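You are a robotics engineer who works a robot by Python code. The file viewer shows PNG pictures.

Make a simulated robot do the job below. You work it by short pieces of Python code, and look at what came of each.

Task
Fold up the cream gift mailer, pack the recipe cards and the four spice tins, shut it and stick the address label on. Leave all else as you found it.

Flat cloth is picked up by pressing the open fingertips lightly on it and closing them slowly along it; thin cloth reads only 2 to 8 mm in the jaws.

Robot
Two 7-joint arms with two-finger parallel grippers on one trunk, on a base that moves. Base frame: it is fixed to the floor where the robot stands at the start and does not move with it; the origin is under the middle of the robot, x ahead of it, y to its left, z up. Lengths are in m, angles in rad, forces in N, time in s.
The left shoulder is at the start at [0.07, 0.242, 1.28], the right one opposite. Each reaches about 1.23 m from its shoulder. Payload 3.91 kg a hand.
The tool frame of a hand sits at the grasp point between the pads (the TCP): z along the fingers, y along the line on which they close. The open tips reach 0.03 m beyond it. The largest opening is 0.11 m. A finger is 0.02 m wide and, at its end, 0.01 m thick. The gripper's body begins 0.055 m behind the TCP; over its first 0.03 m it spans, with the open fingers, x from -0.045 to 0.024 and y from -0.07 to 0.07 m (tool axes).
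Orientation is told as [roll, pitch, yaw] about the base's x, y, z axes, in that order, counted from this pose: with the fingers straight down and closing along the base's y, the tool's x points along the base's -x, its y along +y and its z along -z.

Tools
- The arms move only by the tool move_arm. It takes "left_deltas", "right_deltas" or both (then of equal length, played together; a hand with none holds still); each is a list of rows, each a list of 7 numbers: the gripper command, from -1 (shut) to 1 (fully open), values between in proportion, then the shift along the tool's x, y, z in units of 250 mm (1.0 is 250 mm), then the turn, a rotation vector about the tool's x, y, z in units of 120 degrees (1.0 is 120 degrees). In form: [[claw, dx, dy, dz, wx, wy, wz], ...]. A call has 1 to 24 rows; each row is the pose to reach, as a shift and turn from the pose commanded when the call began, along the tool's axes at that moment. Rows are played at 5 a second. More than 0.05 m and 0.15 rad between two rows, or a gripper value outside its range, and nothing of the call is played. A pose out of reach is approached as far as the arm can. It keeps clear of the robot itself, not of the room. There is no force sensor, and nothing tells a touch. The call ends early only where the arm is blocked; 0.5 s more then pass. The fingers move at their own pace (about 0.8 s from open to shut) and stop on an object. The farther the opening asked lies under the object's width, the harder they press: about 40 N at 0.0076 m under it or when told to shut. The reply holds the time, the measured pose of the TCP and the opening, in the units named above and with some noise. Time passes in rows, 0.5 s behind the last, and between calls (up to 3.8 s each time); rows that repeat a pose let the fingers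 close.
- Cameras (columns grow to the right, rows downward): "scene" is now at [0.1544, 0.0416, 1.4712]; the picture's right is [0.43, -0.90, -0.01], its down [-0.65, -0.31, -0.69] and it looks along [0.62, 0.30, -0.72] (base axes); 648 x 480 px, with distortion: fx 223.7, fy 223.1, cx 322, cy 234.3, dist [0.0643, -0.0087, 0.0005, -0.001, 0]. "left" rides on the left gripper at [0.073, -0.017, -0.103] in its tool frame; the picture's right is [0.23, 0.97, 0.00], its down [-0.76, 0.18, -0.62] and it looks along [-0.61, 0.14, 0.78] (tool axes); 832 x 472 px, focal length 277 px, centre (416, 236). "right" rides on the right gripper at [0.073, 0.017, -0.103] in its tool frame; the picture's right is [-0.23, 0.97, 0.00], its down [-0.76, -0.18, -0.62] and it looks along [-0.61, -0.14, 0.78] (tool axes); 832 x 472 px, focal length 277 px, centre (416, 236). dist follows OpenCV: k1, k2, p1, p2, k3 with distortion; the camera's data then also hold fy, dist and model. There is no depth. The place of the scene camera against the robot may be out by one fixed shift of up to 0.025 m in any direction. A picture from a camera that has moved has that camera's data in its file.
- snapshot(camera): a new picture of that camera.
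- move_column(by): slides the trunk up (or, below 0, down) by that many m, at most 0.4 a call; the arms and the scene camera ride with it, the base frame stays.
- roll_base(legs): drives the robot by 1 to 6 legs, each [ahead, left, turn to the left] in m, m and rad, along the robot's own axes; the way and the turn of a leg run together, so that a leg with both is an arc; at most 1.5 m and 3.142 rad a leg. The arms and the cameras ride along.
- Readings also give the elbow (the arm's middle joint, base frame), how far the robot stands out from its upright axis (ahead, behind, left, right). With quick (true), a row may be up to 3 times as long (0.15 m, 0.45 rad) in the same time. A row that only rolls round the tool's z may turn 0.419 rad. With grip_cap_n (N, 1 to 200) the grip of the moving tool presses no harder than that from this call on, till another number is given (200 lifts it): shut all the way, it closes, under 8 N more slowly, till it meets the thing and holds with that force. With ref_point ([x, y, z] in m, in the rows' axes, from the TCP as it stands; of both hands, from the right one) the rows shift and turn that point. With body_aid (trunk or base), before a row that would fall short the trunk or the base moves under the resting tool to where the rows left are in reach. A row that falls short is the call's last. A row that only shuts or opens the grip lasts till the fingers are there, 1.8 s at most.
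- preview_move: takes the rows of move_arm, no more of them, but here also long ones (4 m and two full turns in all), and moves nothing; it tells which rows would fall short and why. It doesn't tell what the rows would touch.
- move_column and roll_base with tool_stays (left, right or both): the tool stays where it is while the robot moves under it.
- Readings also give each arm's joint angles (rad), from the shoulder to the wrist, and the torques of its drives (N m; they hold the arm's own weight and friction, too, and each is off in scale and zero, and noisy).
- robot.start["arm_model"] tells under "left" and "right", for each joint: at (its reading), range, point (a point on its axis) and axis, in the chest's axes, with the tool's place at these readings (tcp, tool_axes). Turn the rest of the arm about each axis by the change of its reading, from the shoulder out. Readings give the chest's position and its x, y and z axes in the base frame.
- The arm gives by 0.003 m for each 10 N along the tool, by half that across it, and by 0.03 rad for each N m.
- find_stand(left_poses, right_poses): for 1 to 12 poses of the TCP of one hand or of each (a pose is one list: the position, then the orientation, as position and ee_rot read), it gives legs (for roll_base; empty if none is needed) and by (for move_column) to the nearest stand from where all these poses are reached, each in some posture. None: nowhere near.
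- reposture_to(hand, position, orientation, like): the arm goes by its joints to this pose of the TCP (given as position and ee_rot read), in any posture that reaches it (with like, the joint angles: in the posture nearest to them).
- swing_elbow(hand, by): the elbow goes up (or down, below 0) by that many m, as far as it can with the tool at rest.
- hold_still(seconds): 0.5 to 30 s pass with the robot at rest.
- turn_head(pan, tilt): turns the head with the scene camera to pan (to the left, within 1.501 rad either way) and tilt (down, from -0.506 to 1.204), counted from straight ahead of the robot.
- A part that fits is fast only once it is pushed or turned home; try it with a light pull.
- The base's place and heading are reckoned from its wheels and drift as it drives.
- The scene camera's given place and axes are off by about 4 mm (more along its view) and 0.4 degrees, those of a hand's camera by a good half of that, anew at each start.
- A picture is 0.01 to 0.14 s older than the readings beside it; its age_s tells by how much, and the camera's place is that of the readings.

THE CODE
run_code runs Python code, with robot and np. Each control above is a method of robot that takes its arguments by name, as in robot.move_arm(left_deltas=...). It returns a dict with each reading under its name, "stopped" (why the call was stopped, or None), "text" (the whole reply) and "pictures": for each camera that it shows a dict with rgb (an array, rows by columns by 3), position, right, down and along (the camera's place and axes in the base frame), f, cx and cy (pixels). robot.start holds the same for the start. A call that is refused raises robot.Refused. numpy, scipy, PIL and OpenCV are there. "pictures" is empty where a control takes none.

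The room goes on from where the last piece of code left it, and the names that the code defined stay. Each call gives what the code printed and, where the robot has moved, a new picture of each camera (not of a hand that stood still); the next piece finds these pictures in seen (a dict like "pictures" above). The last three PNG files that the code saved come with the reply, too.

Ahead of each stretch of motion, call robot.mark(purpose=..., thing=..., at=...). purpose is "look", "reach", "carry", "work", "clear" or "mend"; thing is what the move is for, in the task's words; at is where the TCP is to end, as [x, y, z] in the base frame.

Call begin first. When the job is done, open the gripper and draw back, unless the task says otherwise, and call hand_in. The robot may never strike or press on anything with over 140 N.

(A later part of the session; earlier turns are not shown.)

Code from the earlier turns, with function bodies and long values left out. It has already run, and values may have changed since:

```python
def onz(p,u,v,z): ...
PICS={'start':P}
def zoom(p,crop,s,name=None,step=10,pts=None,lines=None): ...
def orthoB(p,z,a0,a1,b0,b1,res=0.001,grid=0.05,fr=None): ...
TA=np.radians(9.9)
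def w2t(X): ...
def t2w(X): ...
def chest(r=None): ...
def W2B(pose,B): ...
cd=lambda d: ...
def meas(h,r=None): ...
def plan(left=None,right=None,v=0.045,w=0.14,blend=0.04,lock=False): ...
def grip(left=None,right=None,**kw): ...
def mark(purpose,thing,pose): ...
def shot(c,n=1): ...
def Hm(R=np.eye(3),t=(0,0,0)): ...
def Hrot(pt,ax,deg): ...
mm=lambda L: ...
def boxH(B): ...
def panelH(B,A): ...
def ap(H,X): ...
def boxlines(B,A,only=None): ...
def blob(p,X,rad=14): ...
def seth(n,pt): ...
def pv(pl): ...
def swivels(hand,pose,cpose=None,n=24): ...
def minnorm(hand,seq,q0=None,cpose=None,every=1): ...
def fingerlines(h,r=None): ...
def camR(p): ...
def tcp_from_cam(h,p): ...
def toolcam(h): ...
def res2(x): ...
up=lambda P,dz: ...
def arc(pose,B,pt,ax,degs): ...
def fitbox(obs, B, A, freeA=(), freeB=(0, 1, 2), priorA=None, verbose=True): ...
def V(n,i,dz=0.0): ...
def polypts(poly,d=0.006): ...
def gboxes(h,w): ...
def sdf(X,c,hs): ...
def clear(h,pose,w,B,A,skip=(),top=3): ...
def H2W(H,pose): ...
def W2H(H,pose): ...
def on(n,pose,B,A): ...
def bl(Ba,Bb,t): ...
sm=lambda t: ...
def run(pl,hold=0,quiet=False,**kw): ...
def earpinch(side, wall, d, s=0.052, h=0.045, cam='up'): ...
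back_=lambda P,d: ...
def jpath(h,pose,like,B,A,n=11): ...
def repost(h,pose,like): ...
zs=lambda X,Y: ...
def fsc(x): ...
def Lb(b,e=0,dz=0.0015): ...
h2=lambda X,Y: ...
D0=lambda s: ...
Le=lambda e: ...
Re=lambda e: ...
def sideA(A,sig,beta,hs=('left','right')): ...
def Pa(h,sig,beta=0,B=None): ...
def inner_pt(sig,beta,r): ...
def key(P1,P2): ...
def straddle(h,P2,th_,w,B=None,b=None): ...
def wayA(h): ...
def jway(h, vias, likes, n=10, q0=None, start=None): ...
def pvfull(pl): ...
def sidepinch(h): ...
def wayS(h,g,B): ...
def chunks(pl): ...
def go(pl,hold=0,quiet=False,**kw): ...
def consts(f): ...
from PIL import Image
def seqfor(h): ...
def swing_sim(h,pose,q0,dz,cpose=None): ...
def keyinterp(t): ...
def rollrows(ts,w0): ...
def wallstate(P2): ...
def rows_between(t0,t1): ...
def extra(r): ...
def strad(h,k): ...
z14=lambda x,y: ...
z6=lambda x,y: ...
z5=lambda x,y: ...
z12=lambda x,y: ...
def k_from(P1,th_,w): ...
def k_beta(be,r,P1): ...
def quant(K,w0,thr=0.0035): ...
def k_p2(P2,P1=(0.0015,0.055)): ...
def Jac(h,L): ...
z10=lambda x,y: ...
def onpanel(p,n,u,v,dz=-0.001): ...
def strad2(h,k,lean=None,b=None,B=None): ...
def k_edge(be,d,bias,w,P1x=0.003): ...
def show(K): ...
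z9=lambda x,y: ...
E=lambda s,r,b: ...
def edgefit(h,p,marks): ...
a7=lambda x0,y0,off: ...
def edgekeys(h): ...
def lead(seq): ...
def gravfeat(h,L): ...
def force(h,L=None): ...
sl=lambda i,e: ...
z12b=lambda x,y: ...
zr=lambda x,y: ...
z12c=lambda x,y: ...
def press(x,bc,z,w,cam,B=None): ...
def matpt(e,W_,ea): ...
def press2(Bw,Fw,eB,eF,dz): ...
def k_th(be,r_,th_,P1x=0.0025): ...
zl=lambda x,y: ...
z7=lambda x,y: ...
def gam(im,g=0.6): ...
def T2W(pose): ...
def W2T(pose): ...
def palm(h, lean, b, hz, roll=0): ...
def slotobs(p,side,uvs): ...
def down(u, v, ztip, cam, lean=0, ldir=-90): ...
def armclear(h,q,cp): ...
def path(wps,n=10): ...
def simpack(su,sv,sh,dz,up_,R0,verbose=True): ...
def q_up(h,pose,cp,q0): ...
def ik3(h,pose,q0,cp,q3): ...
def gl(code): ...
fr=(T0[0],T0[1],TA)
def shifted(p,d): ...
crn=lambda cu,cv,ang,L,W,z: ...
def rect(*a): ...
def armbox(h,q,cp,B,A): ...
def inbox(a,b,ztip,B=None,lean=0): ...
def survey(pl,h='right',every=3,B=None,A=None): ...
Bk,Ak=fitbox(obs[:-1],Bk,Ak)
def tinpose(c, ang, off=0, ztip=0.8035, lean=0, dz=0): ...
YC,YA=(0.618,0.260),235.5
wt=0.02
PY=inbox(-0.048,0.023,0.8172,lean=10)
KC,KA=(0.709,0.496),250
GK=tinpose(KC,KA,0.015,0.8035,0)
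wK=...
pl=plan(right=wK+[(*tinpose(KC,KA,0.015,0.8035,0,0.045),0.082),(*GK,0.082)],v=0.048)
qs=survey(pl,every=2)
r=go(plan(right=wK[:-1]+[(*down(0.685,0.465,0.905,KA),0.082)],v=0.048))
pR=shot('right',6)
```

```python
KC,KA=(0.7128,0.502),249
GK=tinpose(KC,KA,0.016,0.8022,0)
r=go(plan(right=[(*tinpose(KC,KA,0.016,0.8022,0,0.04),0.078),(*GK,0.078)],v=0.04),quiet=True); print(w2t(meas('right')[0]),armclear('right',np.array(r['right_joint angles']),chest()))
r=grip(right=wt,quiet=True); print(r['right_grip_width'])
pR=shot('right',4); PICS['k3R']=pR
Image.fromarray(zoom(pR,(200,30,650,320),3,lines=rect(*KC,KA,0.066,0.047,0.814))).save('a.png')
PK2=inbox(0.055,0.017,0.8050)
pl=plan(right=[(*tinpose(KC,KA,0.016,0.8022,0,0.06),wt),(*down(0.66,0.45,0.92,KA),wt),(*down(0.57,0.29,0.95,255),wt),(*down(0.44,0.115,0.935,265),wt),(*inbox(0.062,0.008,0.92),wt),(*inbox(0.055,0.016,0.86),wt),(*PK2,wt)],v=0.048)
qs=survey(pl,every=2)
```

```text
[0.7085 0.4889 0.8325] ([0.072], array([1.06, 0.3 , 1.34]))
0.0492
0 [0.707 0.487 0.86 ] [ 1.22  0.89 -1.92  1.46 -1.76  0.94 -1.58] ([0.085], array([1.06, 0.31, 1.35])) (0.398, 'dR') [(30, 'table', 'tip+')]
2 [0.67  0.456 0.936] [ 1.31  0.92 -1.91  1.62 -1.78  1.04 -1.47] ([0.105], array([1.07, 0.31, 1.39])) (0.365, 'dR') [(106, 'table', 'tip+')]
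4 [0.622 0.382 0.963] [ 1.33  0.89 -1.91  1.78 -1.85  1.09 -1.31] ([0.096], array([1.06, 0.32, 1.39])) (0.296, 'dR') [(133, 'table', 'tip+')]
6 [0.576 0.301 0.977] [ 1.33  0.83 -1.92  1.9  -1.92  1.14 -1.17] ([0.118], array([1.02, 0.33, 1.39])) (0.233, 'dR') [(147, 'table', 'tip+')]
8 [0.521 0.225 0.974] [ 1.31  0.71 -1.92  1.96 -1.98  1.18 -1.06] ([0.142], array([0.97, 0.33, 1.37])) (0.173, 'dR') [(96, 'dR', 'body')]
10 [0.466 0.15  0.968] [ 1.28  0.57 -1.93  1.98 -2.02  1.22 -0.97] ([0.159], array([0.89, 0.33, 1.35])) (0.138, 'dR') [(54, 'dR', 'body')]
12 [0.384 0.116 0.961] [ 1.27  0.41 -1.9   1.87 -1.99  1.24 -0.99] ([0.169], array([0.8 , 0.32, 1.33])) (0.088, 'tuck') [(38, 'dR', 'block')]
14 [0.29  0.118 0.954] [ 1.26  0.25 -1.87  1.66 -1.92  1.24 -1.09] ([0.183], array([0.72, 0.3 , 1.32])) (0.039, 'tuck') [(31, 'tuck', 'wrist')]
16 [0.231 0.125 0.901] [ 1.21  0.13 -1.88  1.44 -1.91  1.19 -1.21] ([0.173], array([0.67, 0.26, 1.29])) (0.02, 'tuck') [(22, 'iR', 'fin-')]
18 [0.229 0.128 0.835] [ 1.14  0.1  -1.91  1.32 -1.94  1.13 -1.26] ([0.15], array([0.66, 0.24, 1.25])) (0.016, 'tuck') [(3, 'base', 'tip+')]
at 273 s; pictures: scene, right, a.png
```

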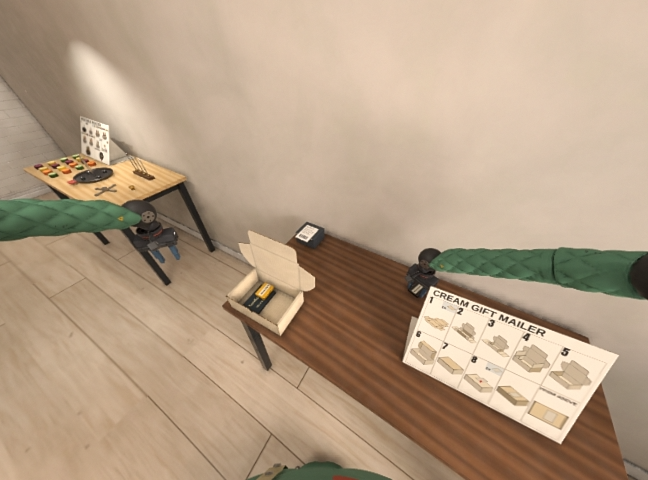

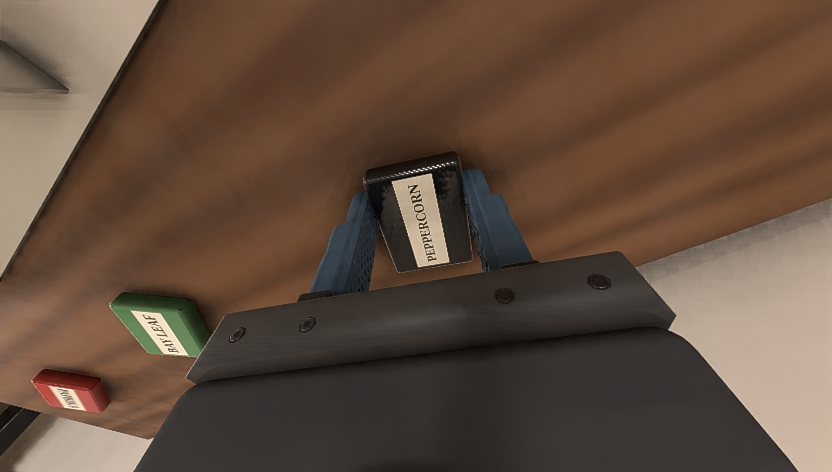

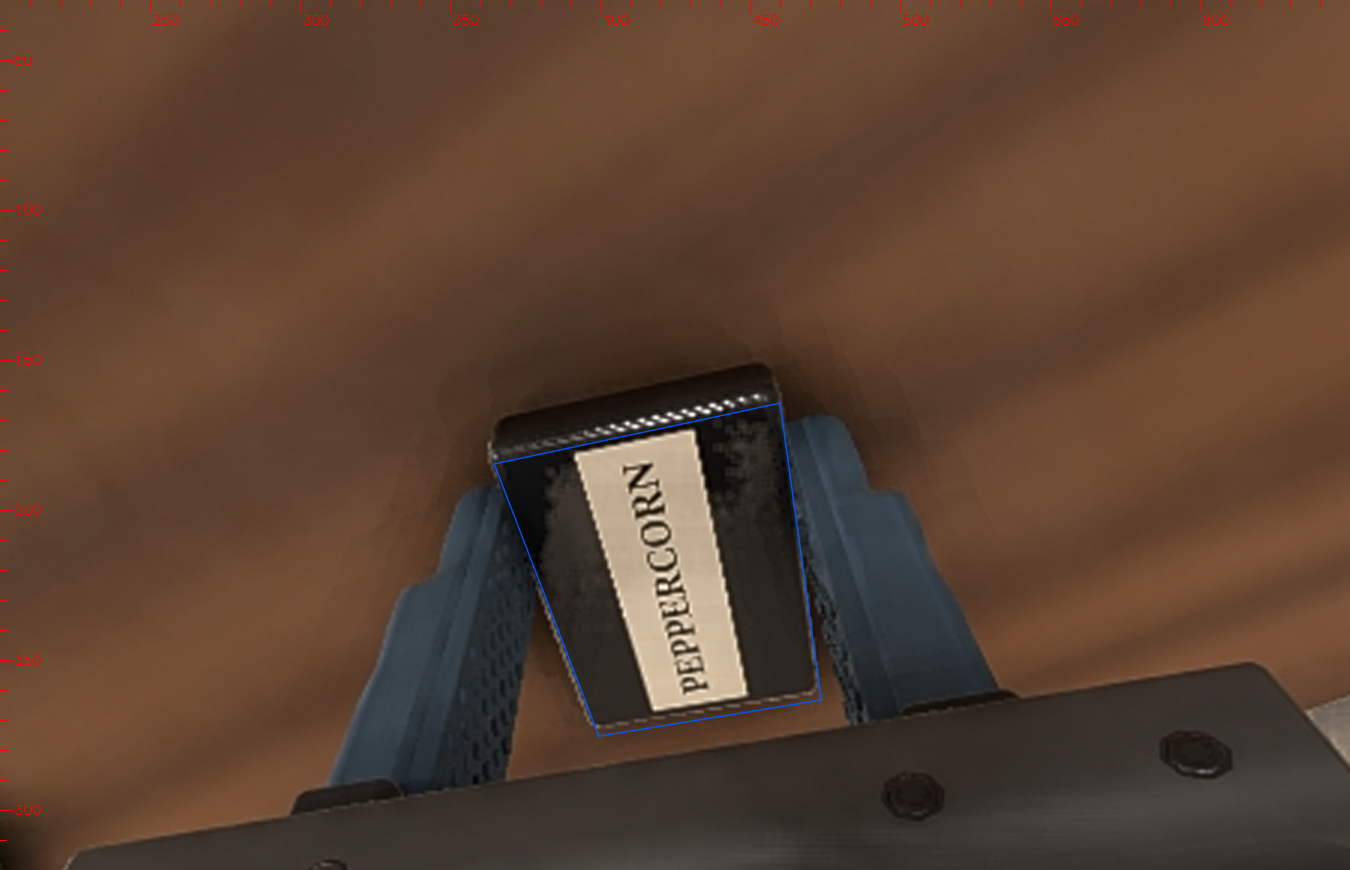

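```python
mark('carry','black spice tin',PK2)
r=go(pl,quiet=True); print(force('right'),w2t(meas('right')[0]),armbox('right',np.array(r['right_joint angles']),chest(),Bk,Ak))
r=grip(right=0.064,quiet=True); print(r['right_grip_width'])
_t=np.linspace(0,1,45)[:,None,None]; _s=np.linspace(0,1,30)[None,:,None]
quad=lambda a,b,c,d:((np.array(a)*(1-_t)+np.array(b)*_t)*(1-_s)+(np.array(d)*(1-_t)+np.array(c)*_t)*_s).reshape(-1,3)
SP=t2w(np.r_[quad([.733,.175,.8],[1.155,.198,.8],[1.145,.349,1.061],[.725,.323,1.064]),quad([.722,.368,.8],[1.143,.392,.8],[1.145,.349,1.061],[.725,.323,1.064])])
def handstand(h,s):
    X=(SP-s[0])@s[1]; G=gboxes(h,max(s[2],0.05)); return min((round(float(sdf(X,*G[g]).min()),3),g) for g in G)
GC,GA=(0.9435,0.477),226
GG=tinpose(GC,GA,0.0,0.8022,0)
wG=[(*inbox(0.055,0.015,0.86),0.064),(*inbox(0.064,0.004,0.92),0.07),(*down(0.44,0.115,0.935,265),0.08),(*down(0.60,0.35,0.97,250),0.08),(*down(0.74,0.48,0.97,235),0.08),(*down(0.925,0.478,0.92,GA),0.08)]
pl=plan(right=wG+[(*tinpose(GC,GA,0,0.8022,0,0.045),0.08),(*GG,0.08)],v=0.048); qs=survey(pl,every=2); print([handstand('right',s) for s in pl['right'][8::2]])
RC,RA=(1.150,0.483),208; GR=tinpose(RC,RA,0.0,0.8022,0)
for G_ in(GG,GR):
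  for q3 in(-2.1,-2.3,-2.45):
    q,e=ik3('right',G_,qs[-1],chest(),q3); print(np.round(q,2),round(e,4),armclear('right',q,chest()),handstand('right',(*G_,0.08)))
```

```text
[-1.   0.5 -1.3] [0.2322 0.1268 0.8367] (0.024, 'tuck')
0.0642
0 [0.229 0.127 0.863] [ 1.16  0.12 -1.89  1.39 -1.93  1.16 -1.23] ([0.158], array([0.66, 0.25, 1.27])) (0.016, 'tuck') [(14, 'iR', 'fin-')]
2 [0.254 0.116 0.947] [ 1.25  0.2  -1.86  1.59 -1.91  1.24 -1.14] ([0.187], array([0.69, 0.29, 1.31])) (0.037, 'tuck') [(33, 'iR', 'tip-')]
4 [0.347 0.115 0.958] [ 1.26  0.35 -1.89  1.8  -1.97  1.24 -1.02] ([0.173], array([0.77, 0.31, 1.32])) (0.065, 'tuck') [(38, 'dR', 'block')]
6 [0.439 0.125 0.966] [ 1.27  0.52 -1.92  1.97 -2.03  1.23 -0.95] ([0.163], array([0.86, 0.33, 1.34])) (0.129, 'tuck') [(49, 'dR', 'block')]
8 [0.497 0.198 0.977] [ 1.3   0.67 -1.91  1.98 -1.99  1.2  -1.02] ([0.154], array([0.94, 0.34, 1.36])) (0.157, 'dR') [(75, 'dR', 'body')]
10 [0.549 0.275 0.989] [ 1.33  0.79 -1.91  1.94 -1.93  1.17 -1.11] ([0.138], array([1.  , 0.33, 1.39])) (0.212, 'dR') [(139, 'dR', 'cam')]
12 [0.604 0.351 0.999] [ 1.36  0.9  -1.9   1.87 -1.86  1.14 -1.21] ([0.124], array([1.05, 0.32, 1.41])) (0.285, 'dR') [(169, 'table', 'tip+')]
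14 [0.671 0.416 1.   ] [ 1.36  0.99 -1.89  1.79 -1.81  1.12 -1.27] ([0.114], array([1.1 , 0.3 , 1.42])) (0.366, 'dR') [(170, 'table', 'tip+')]
16 [0.744 0.474 0.997] [ 1.36  1.08 -1.88  1.7  -1.75  1.09 -1.33] ([0.142], array([1.14, 0.28, 1.42])) (0.451, 'dR') [(167, 'table', 'tip+')]
18 [0.834 0.479 0.974] [ 1.32  1.19 -1.9   1.69 -1.75  1.03 -1.36] ([0.128], array([1.19, 0.25, 1.43])) (0.518, 'dR') [(144, 'table', 'tip+')]
20 [0.921 0.478 0.94 ] [ 1.27  1.27 -1.92  1.65 -1.73  0.95 -1.41] ([0.106], array([1.23, 0.22, 1.43])) (0.584, 'dR') [(110, 'table', 'tip+')]
22 [0.943 0.477 0.851] [ 1.16  1.2  -1.96  1.52 -1.71  0.8  -1.45] ([0.058], array([1.21, 0.23, 1.39])) (0.593, 'dR') [(21, 'table', 'tip+')]
23 [0.943 0.477 0.832] [ 1.14  1.17 -1.96  1.48 -1.71  0.78 -1.45] ([0.048], array([1.2 , 0.24, 1.38])) (0.592, 'dR') [(2, 'table', 'tip+')]
[(0.185, 'fin-'), (0.117, 'block'), (0.061, 'body'), (0.041, 'body'), (0.078, 'cam'), (0.07, 'cam'), (0.063, 'cam'), (0.047, 'cam')]
[ 1.24  1.15 -2.1   1.48 -1.66  0.73 -1.44] 0.0 ([0.053], array([1.19, 0.25, 1.4 ])) (0.044, 'cam')
[ 1.37  1.11 -2.3   1.48 -1.59  0.66 -1.44] 0.0 ([0.06], array([1.17, 0.27, 1.42])) (0.044, 'cam')
[ 1.46  1.07 -2.45  1.48 -1.53  0.59 -1.44] 0.0 ([0.065], array([1.15, 0.28, 1.44])) (0.044, 'cam')
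[ 1.17  1.33 -2.1   1.34 -1.41  0.66 -1.58] 0.0 ([0.047], array([1.26, 0.19, 1.41])) (0.04, 'body')
[ 1.31  1.3  -2.3   1.34 -1.34  0.61 -1.6 ] 0.0 ([0.05], array([1.25, 0.21, 1.43])) (0.04, 'body')
[ 1.41  1.27 -2.45  1.34 -1.27  0.57 -1.62] 0.0 ([0.053], array([1.24, 0.22, 1.44])) (0.04, 'body')
at 278 s; pictures: scene, right
```

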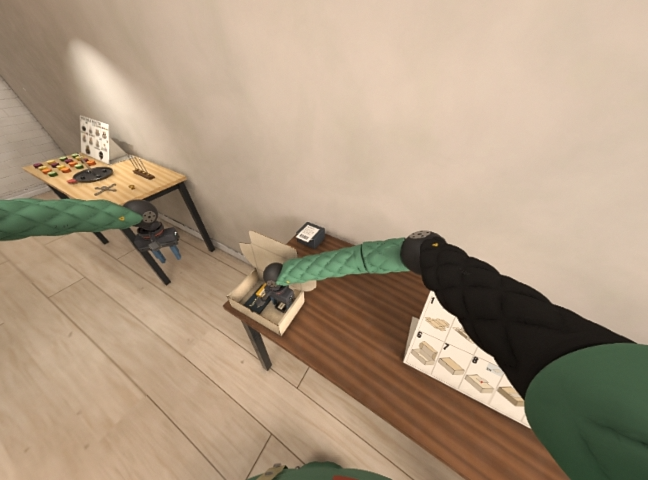

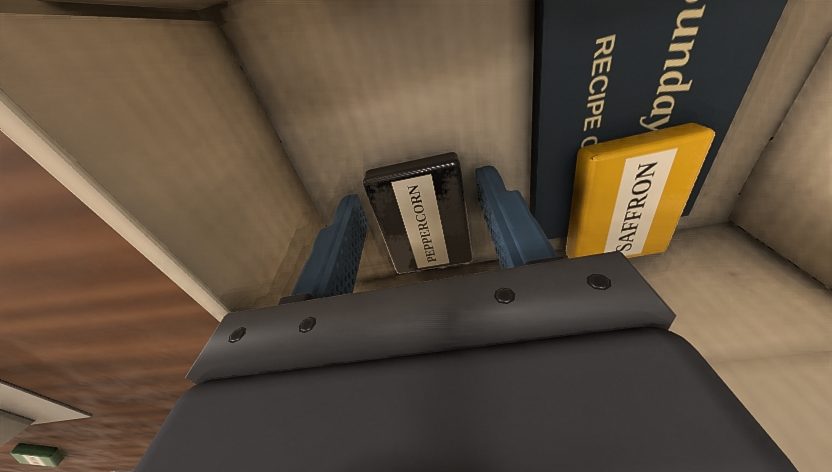

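```python
mark('reach','green spice tin',GG)
wG[3]=(*down(0.59,0.35,0.97,250),0.08); wG[4]=(*down(0.72,0.485,0.97,235),0.08); wG[5]=(*down(0.93,0.48,0.90,GA),0.08)
r=go(plan(right=wG,v=0.048)); pR=shot('right',6); PICS['k4R']=pR
print(armclear('right',np.array(r['right_joint angles']),chest()))
Image.fromarray(orthoB(pR,0.814,0.85,1.25,0.38,0.62,res=0.0003,grid=0.05,fr=fr)).save('a.png')
```

```text
left tcp(table) [-0.1539 -0.0058  1.0509] err mm [ 1.9  0.9 -0.1] deg [-0.1  0.1  0. ] grip 0.0387 q [ 1.69  1.13 -2.2   1.59 -1.53  1.04 -2.36] tau [37.14, -4.29, 23.77, 1.72, 0.77, 0.18, -0.52] elbow [-0.07 -0.44  1.5 ]
right tcp(table) [0.9299 0.4802 0.9323] err mm [-0.1  0.2  2.3] deg [-0.   0.   0.1] grip 0.08 q [ 1.28  1.29 -1.93  1.67 -1.74  0.94 -1.4 ] tau [27.17, 10.88, 15.53, 2.51, 0.11, -0.28, -0.25] elbow [1.24 0.22 1.43]
clock 283.3 chest z 1.4878
([0.1], array([1.25, 0.22, 1.42]))
at 283 s; pictures: scene, right, a.png
```

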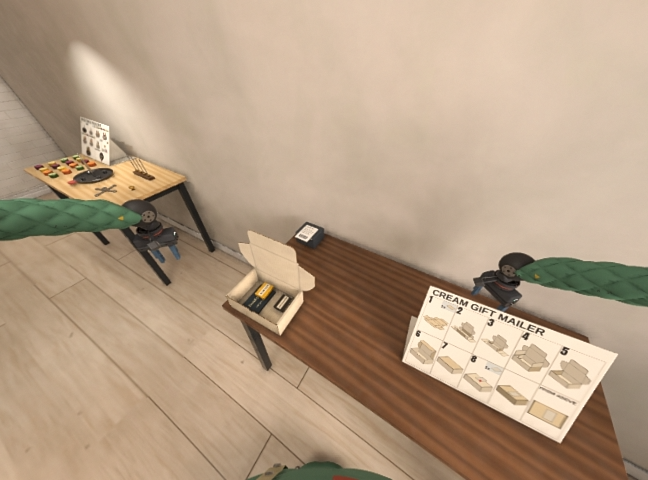

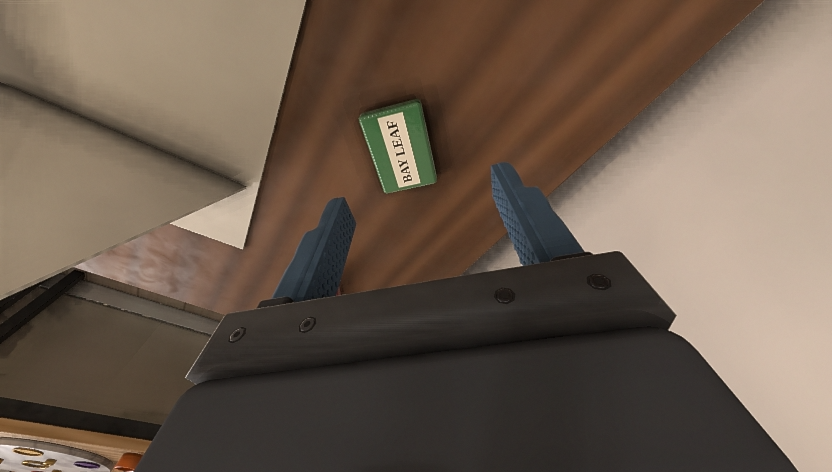

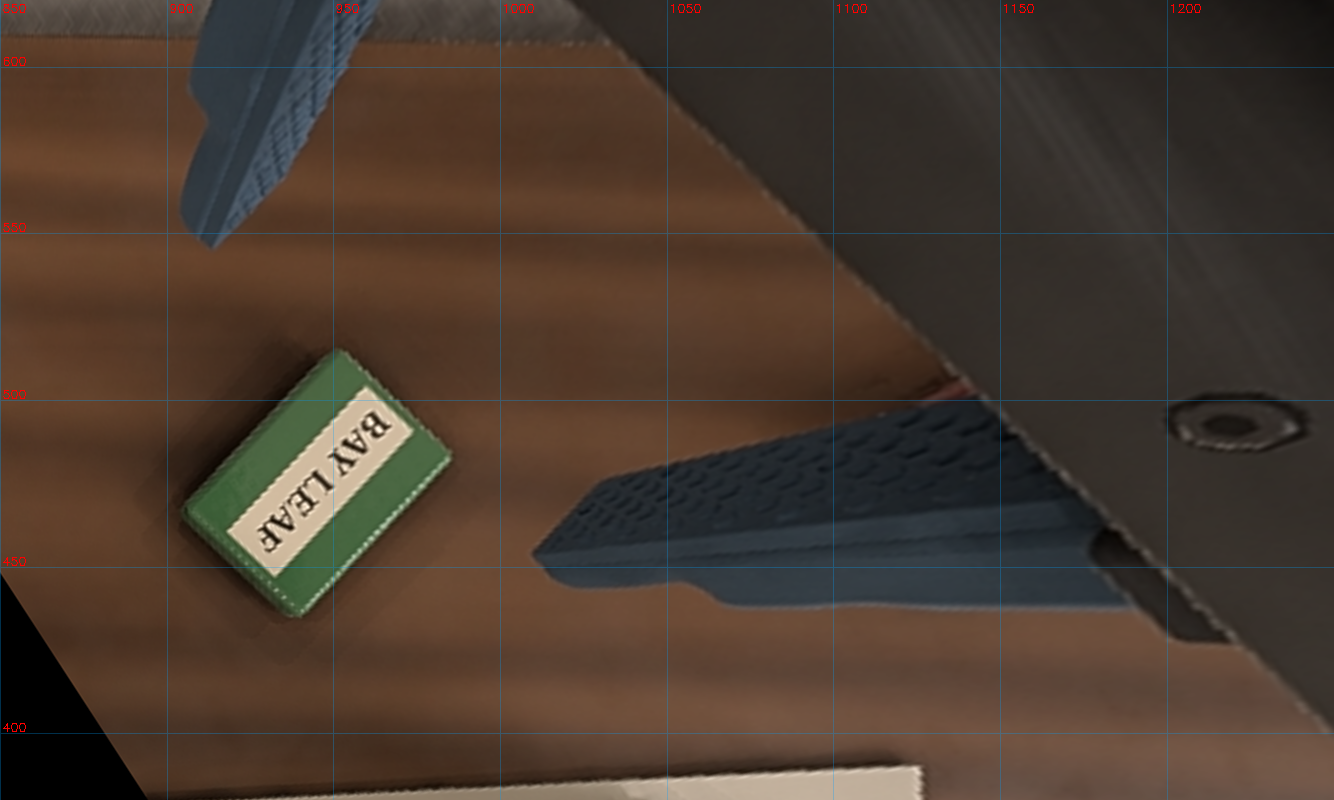

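```python
GC,GA=(0.9458,0.4755),226; GG=tinpose(GC,GA,0.0,0.8022,0)
r=go(plan(right=[(*tinpose(GC,GA,0,0.8022,0,0.04),0.076),(*GG,0.076)],v=0.04),quiet=True); print(w2t(meas('right')[0]),armclear('right',np.array(r['right_joint angles']),chest()))
r=grip(right=wt,quiet=True); print(r['right_grip_width']); assert 0.044<r['right_grip_width']<0.053
pR=shot('right',4); PICS['k5R']=pR
def tinoff(p,uvs,zt=0.814):
    t=tcp_from_cam('right',p); return [np.round((onz(p,*uv,zt)-t[0])@t[1],4) for uv in uvs]
Image.fromarray(zoom(pR,(200,30,650,320),3,lines=rect(*GC,GA,0.066,0.047,0.814))).save('a.png')
PG=inbox(-0.048,-0.037,0.8150)
wOut=[(*down(0.72,0.485,0.96,235),wt),(*down(0.59,0.35,0.96,250),wt),(*down(0.44,0.10,0.935,265),wt)]
pl=plan(right=[(*tinpose(GC,GA,0,0.8022,0,0.05),wt),(*down(0.90,0.485,0.91,GA),wt)]+wOut+[(*inbox(-0.04,-0.035,0.92),wt),(*inbox(-0.048,-0.037,0.86),wt),(*PG,wt)],v=0.048)
qs=survey(pl,every=3); print(min(handstand('right',s) for s in pl['right']))
```

```text
[0.9462 0.4766 0.8307] ([0.045], array([1.21, 0.23, 1.38]))
0.0489
0 [0.946 0.476 0.86 ] [ 1.18  1.21 -1.96  1.54 -1.73  0.82 -1.43] ([0.061], array([1.22, 0.23, 1.39])) (0.595, 'dR') [(30, 'table', 'tip+')]
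3 [0.852 0.485 0.953] [ 1.31  1.18 -1.91  1.66 -1.74  1.   -1.35] ([0.122], array([1.2 , 0.25, 1.42])) (0.531, 'dR') [(123, 'table', 'tip+')]
6 [0.717 0.475 0.988] [ 1.36  1.02 -1.89  1.67 -1.75  1.09 -1.31] ([0.138], array([1.12, 0.3 , 1.41])) (0.427, 'dR') [(158, 'table', 'tip+')]
9 [0.616 0.377 0.99 ] [ 1.36  0.89 -1.9   1.81 -1.84  1.13 -1.22] ([0.116], array([1.06, 0.32, 1.4 ])) (0.301, 'dR') [(160, 'table', 'tip+')]
12 [0.536 0.261 0.981] [ 1.33  0.75 -1.92  1.93 -1.94  1.17 -1.08] ([0.138], array([0.99, 0.33, 1.38])) (0.194, 'dR') [(122, 'dR', 'body')]
15 [0.464 0.14  0.969] [ 1.29  0.56 -1.93  1.98 -2.02  1.22 -0.94] ([0.162], array([0.89, 0.33, 1.35])) (0.14, 'dR') [(59, 'dR', 'body')]
18 [0.34  0.092 0.96 ] [ 1.27  0.31 -1.9   1.8  -1.97  1.25 -0.96] ([0.177], array([0.76, 0.31, 1.32])) (0.081, 'tuck') [(46, 'oR', 'tip+')]
21 [0.2   0.08  0.953] [ 1.25  0.07 -1.85  1.48 -1.88  1.25 -1.11] ([0.204], array([0.64, 0.26, 1.31])) (0.065, 'tuck') [(58, 'F', 'tip-')]
24 [0.127 0.072 0.864] [ 1.14 -0.11 -1.88  1.13 -1.88  1.18 -1.27] ([0.219], array([0.57, 0.18, 1.26])) (0.046, 'tuck') [(28, 'iL', 'fin+')]
25 [0.127 0.072 0.845] [ 1.11 -0.12 -1.88  1.1  -1.89  1.16 -1.29] ([0.217], array([0.57, 0.17, 1.25])) (0.047, 'tuck') [(13, 'base', 'tip+')]
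(0.046, 'body')
at 286 s; pictures: scene, right, a.png
```

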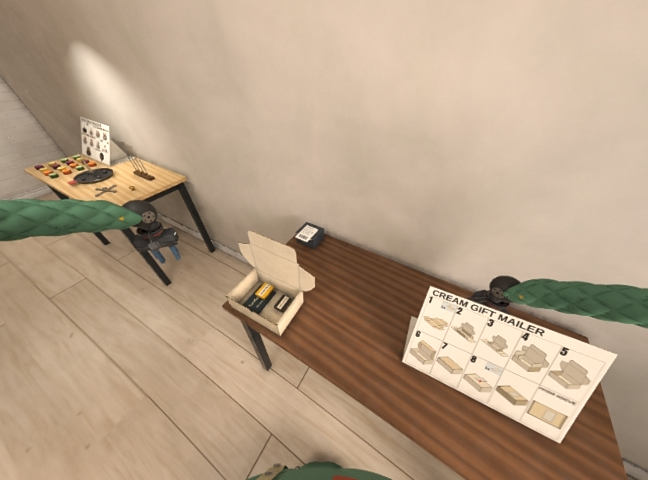

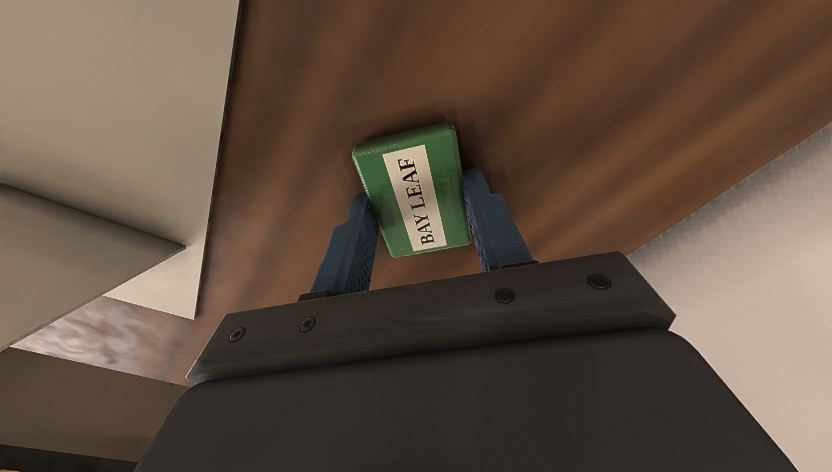

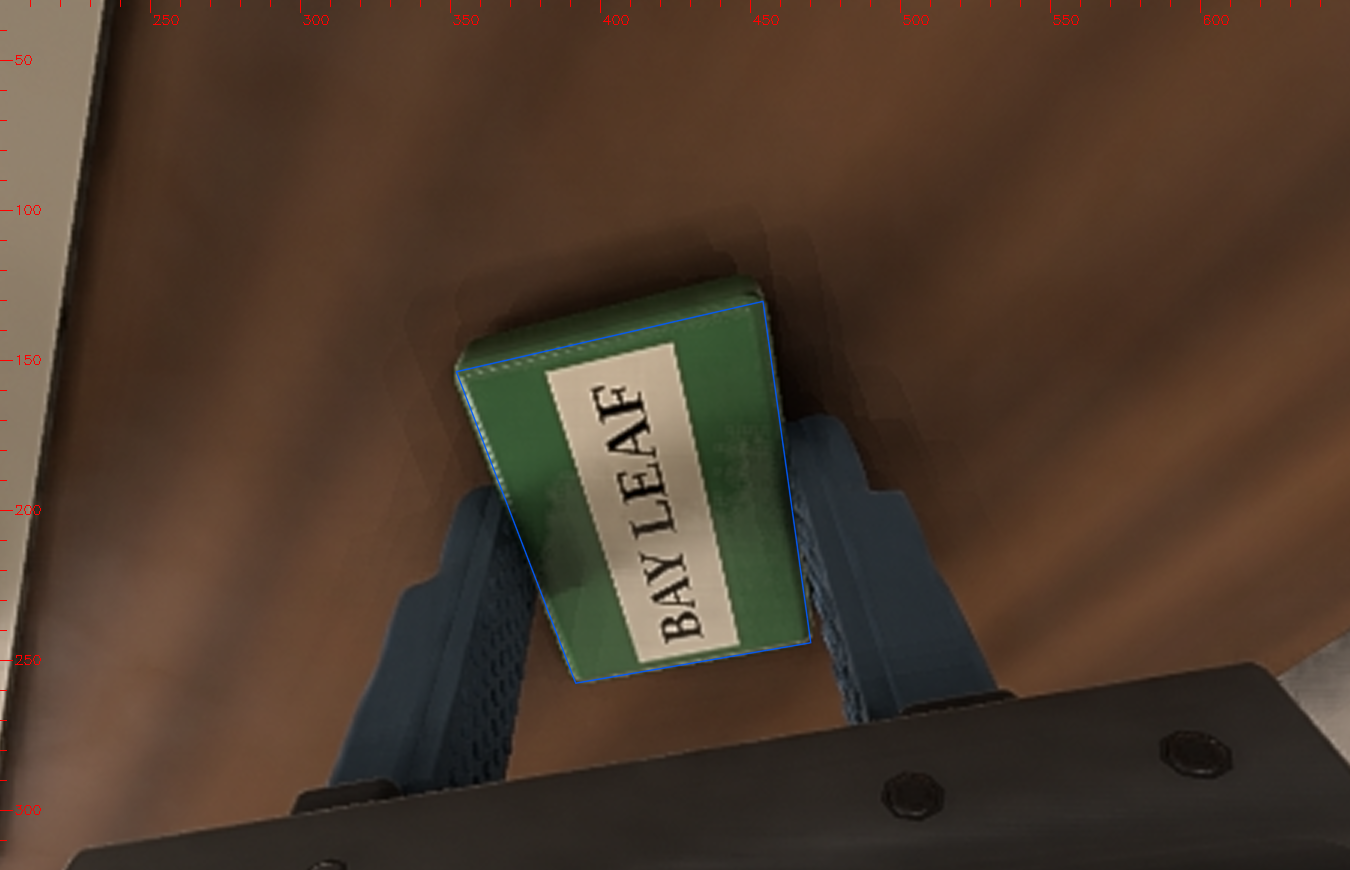

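```python
PG=inbox(-0.048,-0.037,0.8135)
mark('carry','green spice tin',PG)
pl=plan(right=[(*tinpose(GC,GA,0,0.8022,0,0.05),wt),(*down(0.90,0.485,0.91,GA),wt)]+wOut+[(*inbox(-0.04,-0.035,0.92),wt),(*inbox(-0.048,-0.037,0.845),wt)],v=0.048)
r=go(pl); pR=shot('right',6); PICS['k6R']=pR
frB=lambda B:(*t2w([B[0],B[1],0])[:2],TA+np.radians(B[2]))
Image.fromarray(np.hstack([orthoB(pR,z,-0.14,0.14,-0.1,0.1,res=0.0004,grid=0.02,fr=frB(Bk)) for z in(0.8262,0.8022)])).save('a.png')
print(W2B(tcp_from_cam('right',pR),Bk)[0])
```

```text
left tcp(table) [-0.1551 -0.0058  1.0494] err mm [ 0.7  0.9 -1.6] deg [0. 0. 0.] grip 0.0387 q [ 1.7   1.13 -2.2   1.61 -1.54  1.04 -2.34] tau [36.59, -3.78, 23.4, 1.98, 0.71, 0.27, -0.4] elbow [-0.07 -0.44  1.5 ]
right tcp(table) [0.1282 0.0722 0.8747] err mm [ 1.   0.3 -0.3] deg [-0.1 -0.   0.1] grip 0.0489 q [ 1.16 -0.07 -1.87  1.22 -1.9   1.19 -1.23] tau [46.6, -11.42, 15.74, 5.12, -0.04, -0.09, -0.42] elbow [0.58 0.2  1.27]
clock 292.9 chest z 1.4878
[-0.0471 -0.0378  0.0752]
at 293 s; pictures: scene, right, a.png
```

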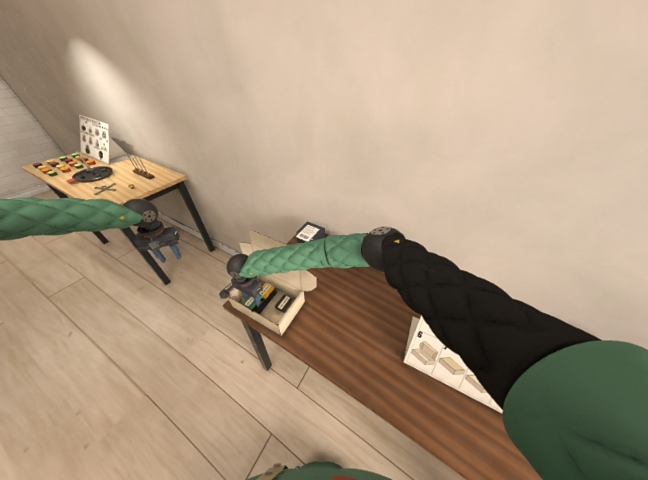

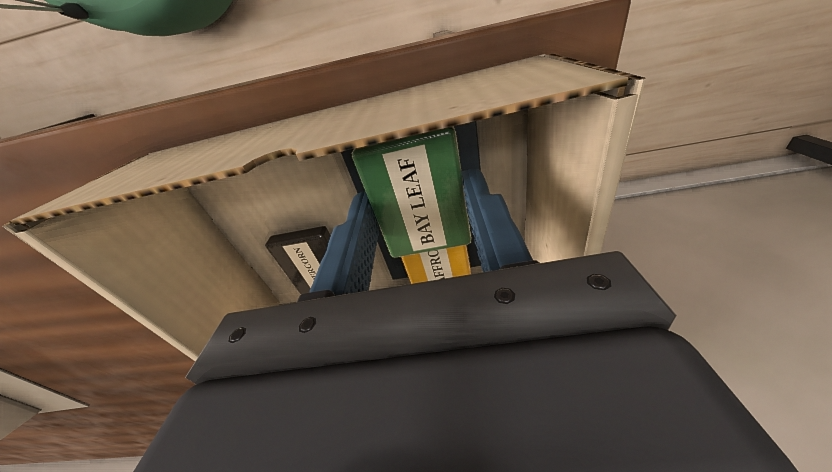

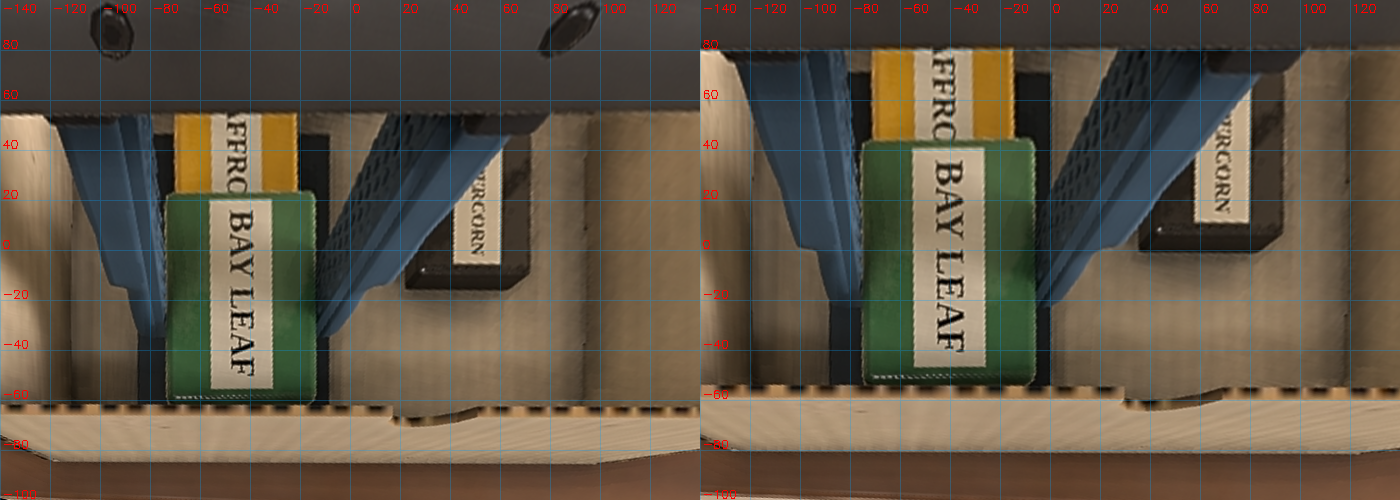

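```python
PG=inbox(-0.048,-0.035,0.8135)
r=go(plan(right=[(*PG,wt)],v=0.025),quiet=True); print(force('right'),w2t(meas('right')[0]))
r=grip(right=0.064,quiet=True); print(r['right_grip_width'])
RC,RA=(1.153,0.483),208; GR=tinpose(RC,RA,0.0,0.8022,0)
mark('reach','red spice tin',GR)
wR=[(*inbox(-0.048,-0.035,0.86),0.064),(*inbox(-0.035,-0.033,0.92),0.07),(*down(0.44,0.10,0.935,265),0.08),(*down(0.59,0.35,0.97,250),0.08),(*down(0.72,0.49,0.97,235),0.08),(*down(1.0,0.495,0.94,215),0.08),(*down(1.14,0.487,0.90,RA),0.08)]
pl=plan(right=wR,v=0.048); qs=survey(pl,every=4); print(min(handstand('right',s) for s in pl['right']))
assert min(handstand('right',s) for s in pl['right'])[0]>0.035 and min(armclear('right',q,chest())[0][0] for q in qs)>0.05
r=go(pl); pR=shot('right',6); PICS['k7R']=pR
print(armclear('right',np.array(r['right_joint angles']),chest()))
Image.fromarray(orthoB(pR,0.814,1.03,1.3,0.38,0.62,res=0.0003,grid=0.05,fr=fr)).save('a.png')
```

```text
[4.  0.6 3.1] [0.1267 0.0747 0.8448]
0.0638
0 [0.127 0.074 0.871] [ 1.15 -0.08 -1.87  1.18 -1.88  1.18 -1.26] ([0.217], array([0.57, 0.19, 1.26])) (0.043, 'tuck') [(21, 'iL', 'fin+')]
4 [0.255 0.085 0.956] [ 1.26  0.18 -1.86  1.64 -1.92  1.25 -1.04] ([0.192], array([0.68, 0.28, 1.31])) (0.069, 'tuck') [(41, 'iR', 'tip-')]
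8 [0.438 0.109 0.966] [ 1.28  0.5  -1.93  1.99 -2.03  1.23 -0.91] ([0.167], array([0.85, 0.33, 1.34])) (0.135, 'tuck') [(58, 'dR', 'block')]
12 [0.538 0.263 0.988] [ 1.35  0.77 -1.92  1.94 -1.93  1.16 -1.09] ([0.144], array([0.99, 0.33, 1.39])) (0.2, 'dR') [(126, 'dR', 'body')]
16 [0.647 0.412 1.   ] [ 1.38  0.96 -1.9   1.78 -1.8   1.12 -1.26] ([0.121], array([1.08, 0.31, 1.42])) (0.347, 'dR') [(170, 'table', 'tip+')]
20 [0.803 0.491 0.991] [ 1.36  1.15 -1.9   1.67 -1.72  1.06 -1.33] ([0.149], array([1.17, 0.26, 1.43])) (0.504, 'dR') [(161, 'table', 'tip+')]
24 [0.988 0.494 0.971] [ 1.31  1.36 -1.92  1.63 -1.67  0.97 -1.37] ([0.132], array([1.26, 0.19, 1.44])) (0.656, 'dR') [(141, 'table', 'tip+')]
28 [1.14  0.487 0.93 ] [ 1.24  1.46 -1.96  1.49 -1.54  0.85 -1.51] ([0.098], array([1.3 , 0.15, 1.45])) (0.785, 'dR') [(100, 'table', 'tip+')]
(0.049, 'body')
left tcp(table) [-0.1535 -0.0065  1.0507] err mm [ 2.3  0.2 -0.3] deg [-0.1  0.1  0. ] grip 0.0387 q [ 1.68  1.12 -2.2   1.58 -1.53  1.03 -2.36] tau [36.22, -5.15, 22.96, 1.19, 0.57, 0.25, -0.34] elbow [-0.07 -0.44  1.5 ]
right tcp(table) [1.1416 0.4886 0.9277] err mm [ 1.6  1.6 -2.3] deg [-0.1  0.1  0.3] grip 0.0797 q [ 1.17  1.48 -1.89  1.52 -1.57  0.85 -1.5 ] tau [18.44, 19.42, 14.59, -0.54, -0.19, -0.17, -0.51] elbow [1.32 0.14 1.45]
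clock 303.0 chest z 1.4918
([0.091], array([1.32, 0.14, 1.45]))
at 303 s; pictures: scene, right, a.png
```

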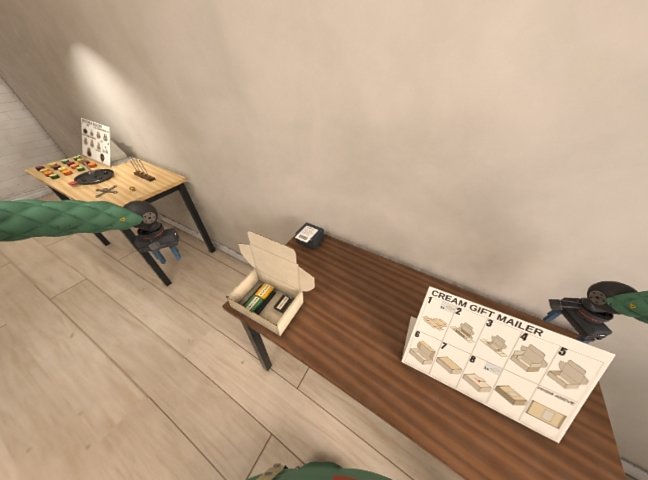

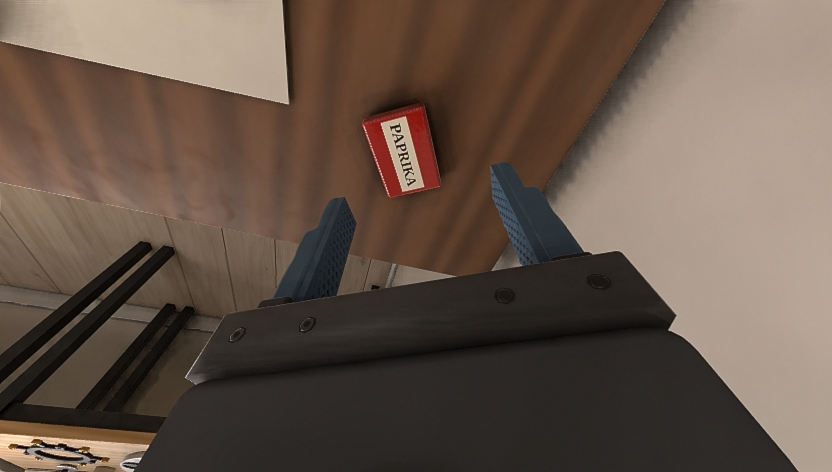

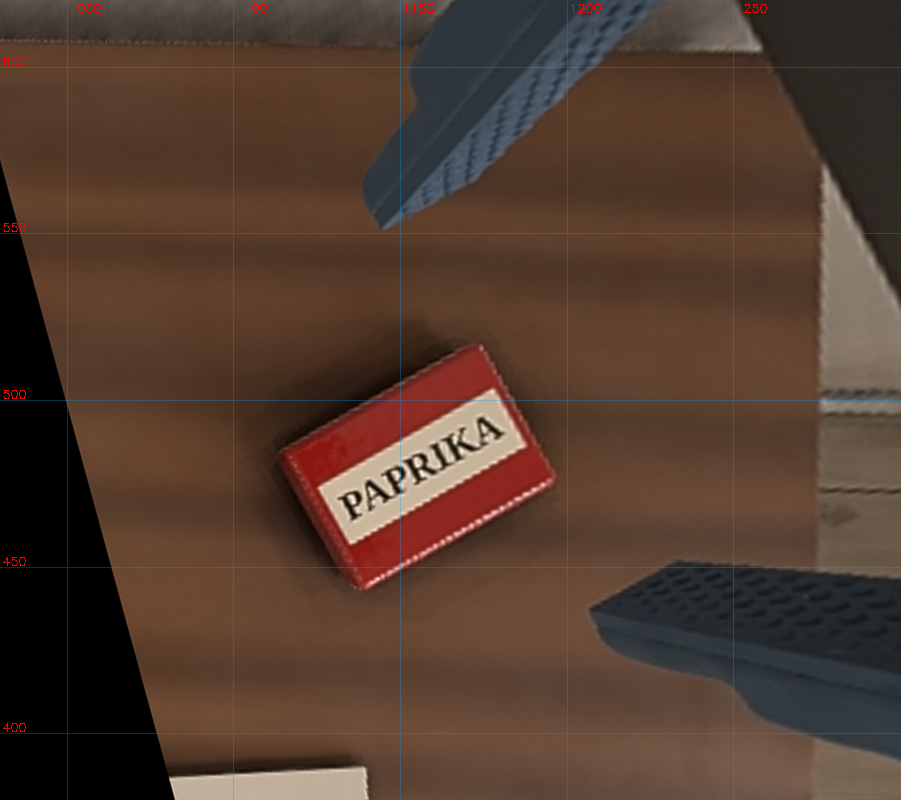

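```python
RC,RA=(1.156,0.480),209; GR=tinpose(RC,RA,0.0,0.8026,0)
pl=plan(right=[(*tinpose(RC,RA,0,0.8026,0,0.04),0.076),(*GR,0.076)],v=0.04); qs=minnorm('right',pl['right'],every=0)
print(armclear('right',qs[-1],chest()),handstand('right',pl['right'][-1])); assert armclear('right',qs[-1],chest())[0][0]>0.03
r=go(pl,quiet=True); zt=w2t(meas('right')[0]); print(zt,force('right'))
r=grip(right=wt,quiet=True); print(r['right_grip_width']); assert 0.044<r['right_grip_width']<0.053
pR=shot('right',4)
Image.fromarray(zoom(pR,(200,30,650,320),2,lines=rect(*RC,RA,0.066,0.047,0.814))).save('a.png')
PRd=inbox(0.055,-0.038,0.8022+zt[2]-0.83+0.0003)
mark('carry','red spice tin',PRd)
pl=plan(right=[(*tinpose(RC,RA,0,0.8026,0,0.05),wt),(*down(1.11,0.49,0.91,RA),wt),(*down(0.72,0.49,0.96,235),wt)]+wOut[1:]+[(*inbox(0.062,-0.036,0.92),wt),(*inbox(0.055,-0.038,0.86),wt),(*inbox(0.055,-0.038,0.83),wt)],v=0.048)
qs=minnorm('right',pl['right'],every=0); print(min(handstand('right',s) for s in pl['right']),min(armclear('right',q,chest())[0][0] for q in qs))
assert min(handstand('right',s) for s in pl['right'])[0]>0.035
r=go(pl); pR=shot('right',6); PICS['k8R']=pR
Image.fromarray(orthoB(pR,0.8022,-0.14,0.14,-0.1,0.1,res=0.0004,grid=0.02,fr=frB(Bk))).save('b.png')
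print(W2B(tcp_from_cam('right',pR),Bk)[0])
```

```text
([0.046], array([1.28, 0.18, 1.4 ])) (0.04, 'body')
[1.1576 0.4786 0.8296] [ 0.  -0.8  2.3]
0.049
(0.044, 'body') 0.059
left tcp(table) [-0.156  -0.0067  1.0509] err mm [-0.2  0.  -0.1] deg [0. 0. 0.] grip 0.0387 q [ 1.69  1.13 -2.2   1.6  -1.54  1.04 -2.35] tau [37.11, -4.35, 23.41, 1.92, 0.62, 0.24, -0.37] elbow [-0.07 -0.44  1.5 ]
right tcp(table) [0.2352 0.0744 0.8607] err mm [4.9 1.3 0.7] deg [-0.1  0.1  0.1] grip 0.049 q [ 1.16  0.1  -1.91  1.48 -1.99  1.18 -1.1 ] tau [45.97, -6.08, 18.07, 6.14, 0.11, -0.05, -0.2] elbow [0.66 0.25 1.26]
clock 313.1 chest z 1.4903
[ 0.0601 -0.0404  0.0617]
at 313 s; pictures: scene, right, a.png, b.png
```

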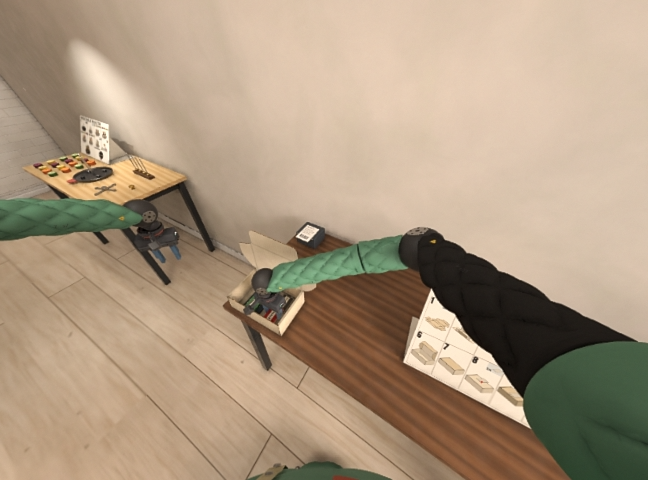

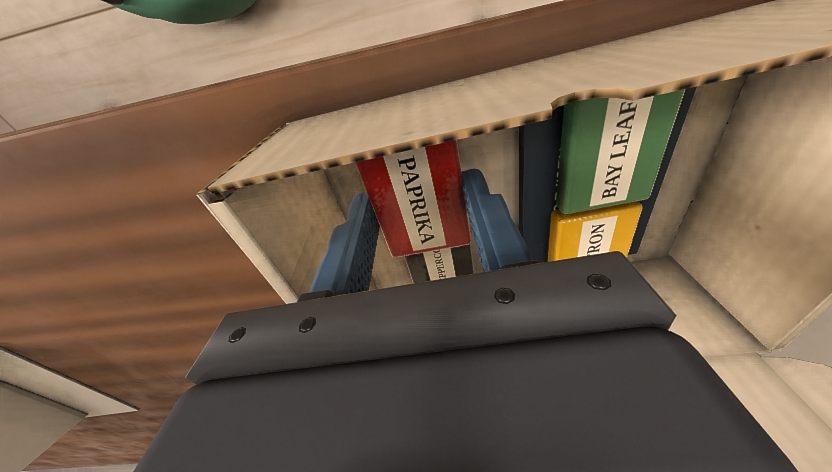

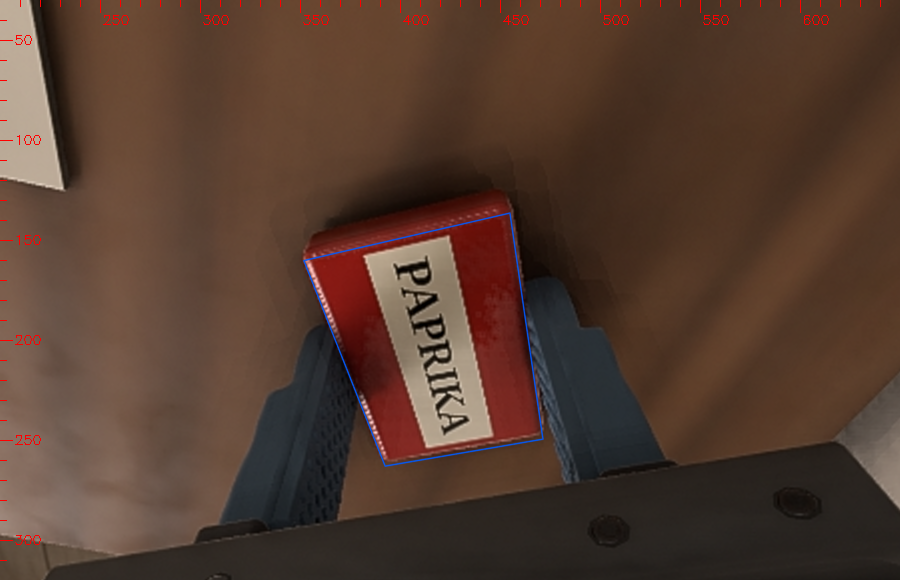

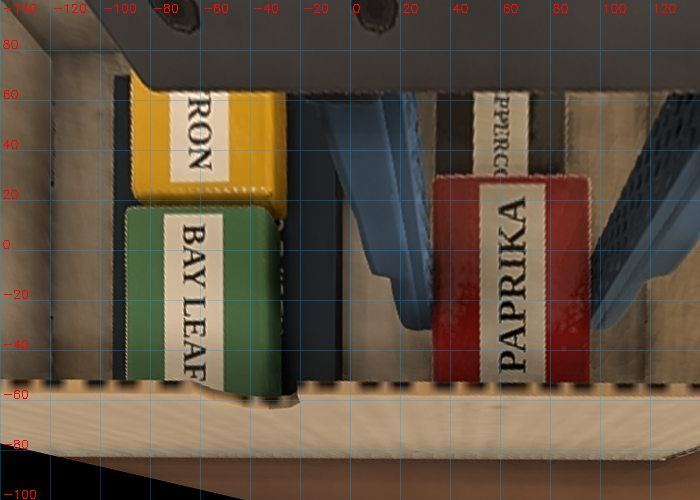

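```python
PRd=inbox(0.055,-0.038,0.8018)
r=go(plan(right=[(*PRd,wt)],v=0.025),quiet=True); print(force('right'),w2t(meas('right')[0]))
r=grip(right=0.064,quiet=True); print(r['right_grip_width'])
pR=shot('right',4); print(W2B(tcp_from_cam('right',pR),Bk)[0])
print(gboxes('left',0.002))
```

```text
[ 6.4  0.5 17.4] [0.2322 0.073  0.8395]
0.0644
[ 0.0587 -0.041   0.0328]
{'tip+': (array([0.   , 0.006, 0.019]), array([0.0095, 0.005 , 0.011 ])), 'fin+': (array([ 0.    ,  0.01  , -0.0235]), array([0.01  , 0.009 , 0.0315])), 'tip-': (array([ 0.   , -0.006,  0.019]), array([0.0095, 0.005 , 0.011 ])), 'fin-': (array([ 0.    , -0.01  , -0.0235]), array([0.01  , 0.009 , 0.0315])), 'body': (array([ 0.005,  0.   , -0.09 ]), array([0.021, 0.062, 0.035])), 'block': (array([-0.0305,  0.    , -0.0975]), array([0.0145, 0.05  , 0.0275])), 'flange': (array([ 0.    ,  0.    , -0.1425]), array([0.042 , 0.042 , 0.0175])), 'wrist': (array([ 0. ,  0. , -0.2]), array([0.052, 0.052, 0.04 ])), 'cam': (array([ 0.0825, -0.02  , -0.1125]), array([0.0225, 0.022 , 0.0225]))}
at 315 s; pictures: scene, right
```

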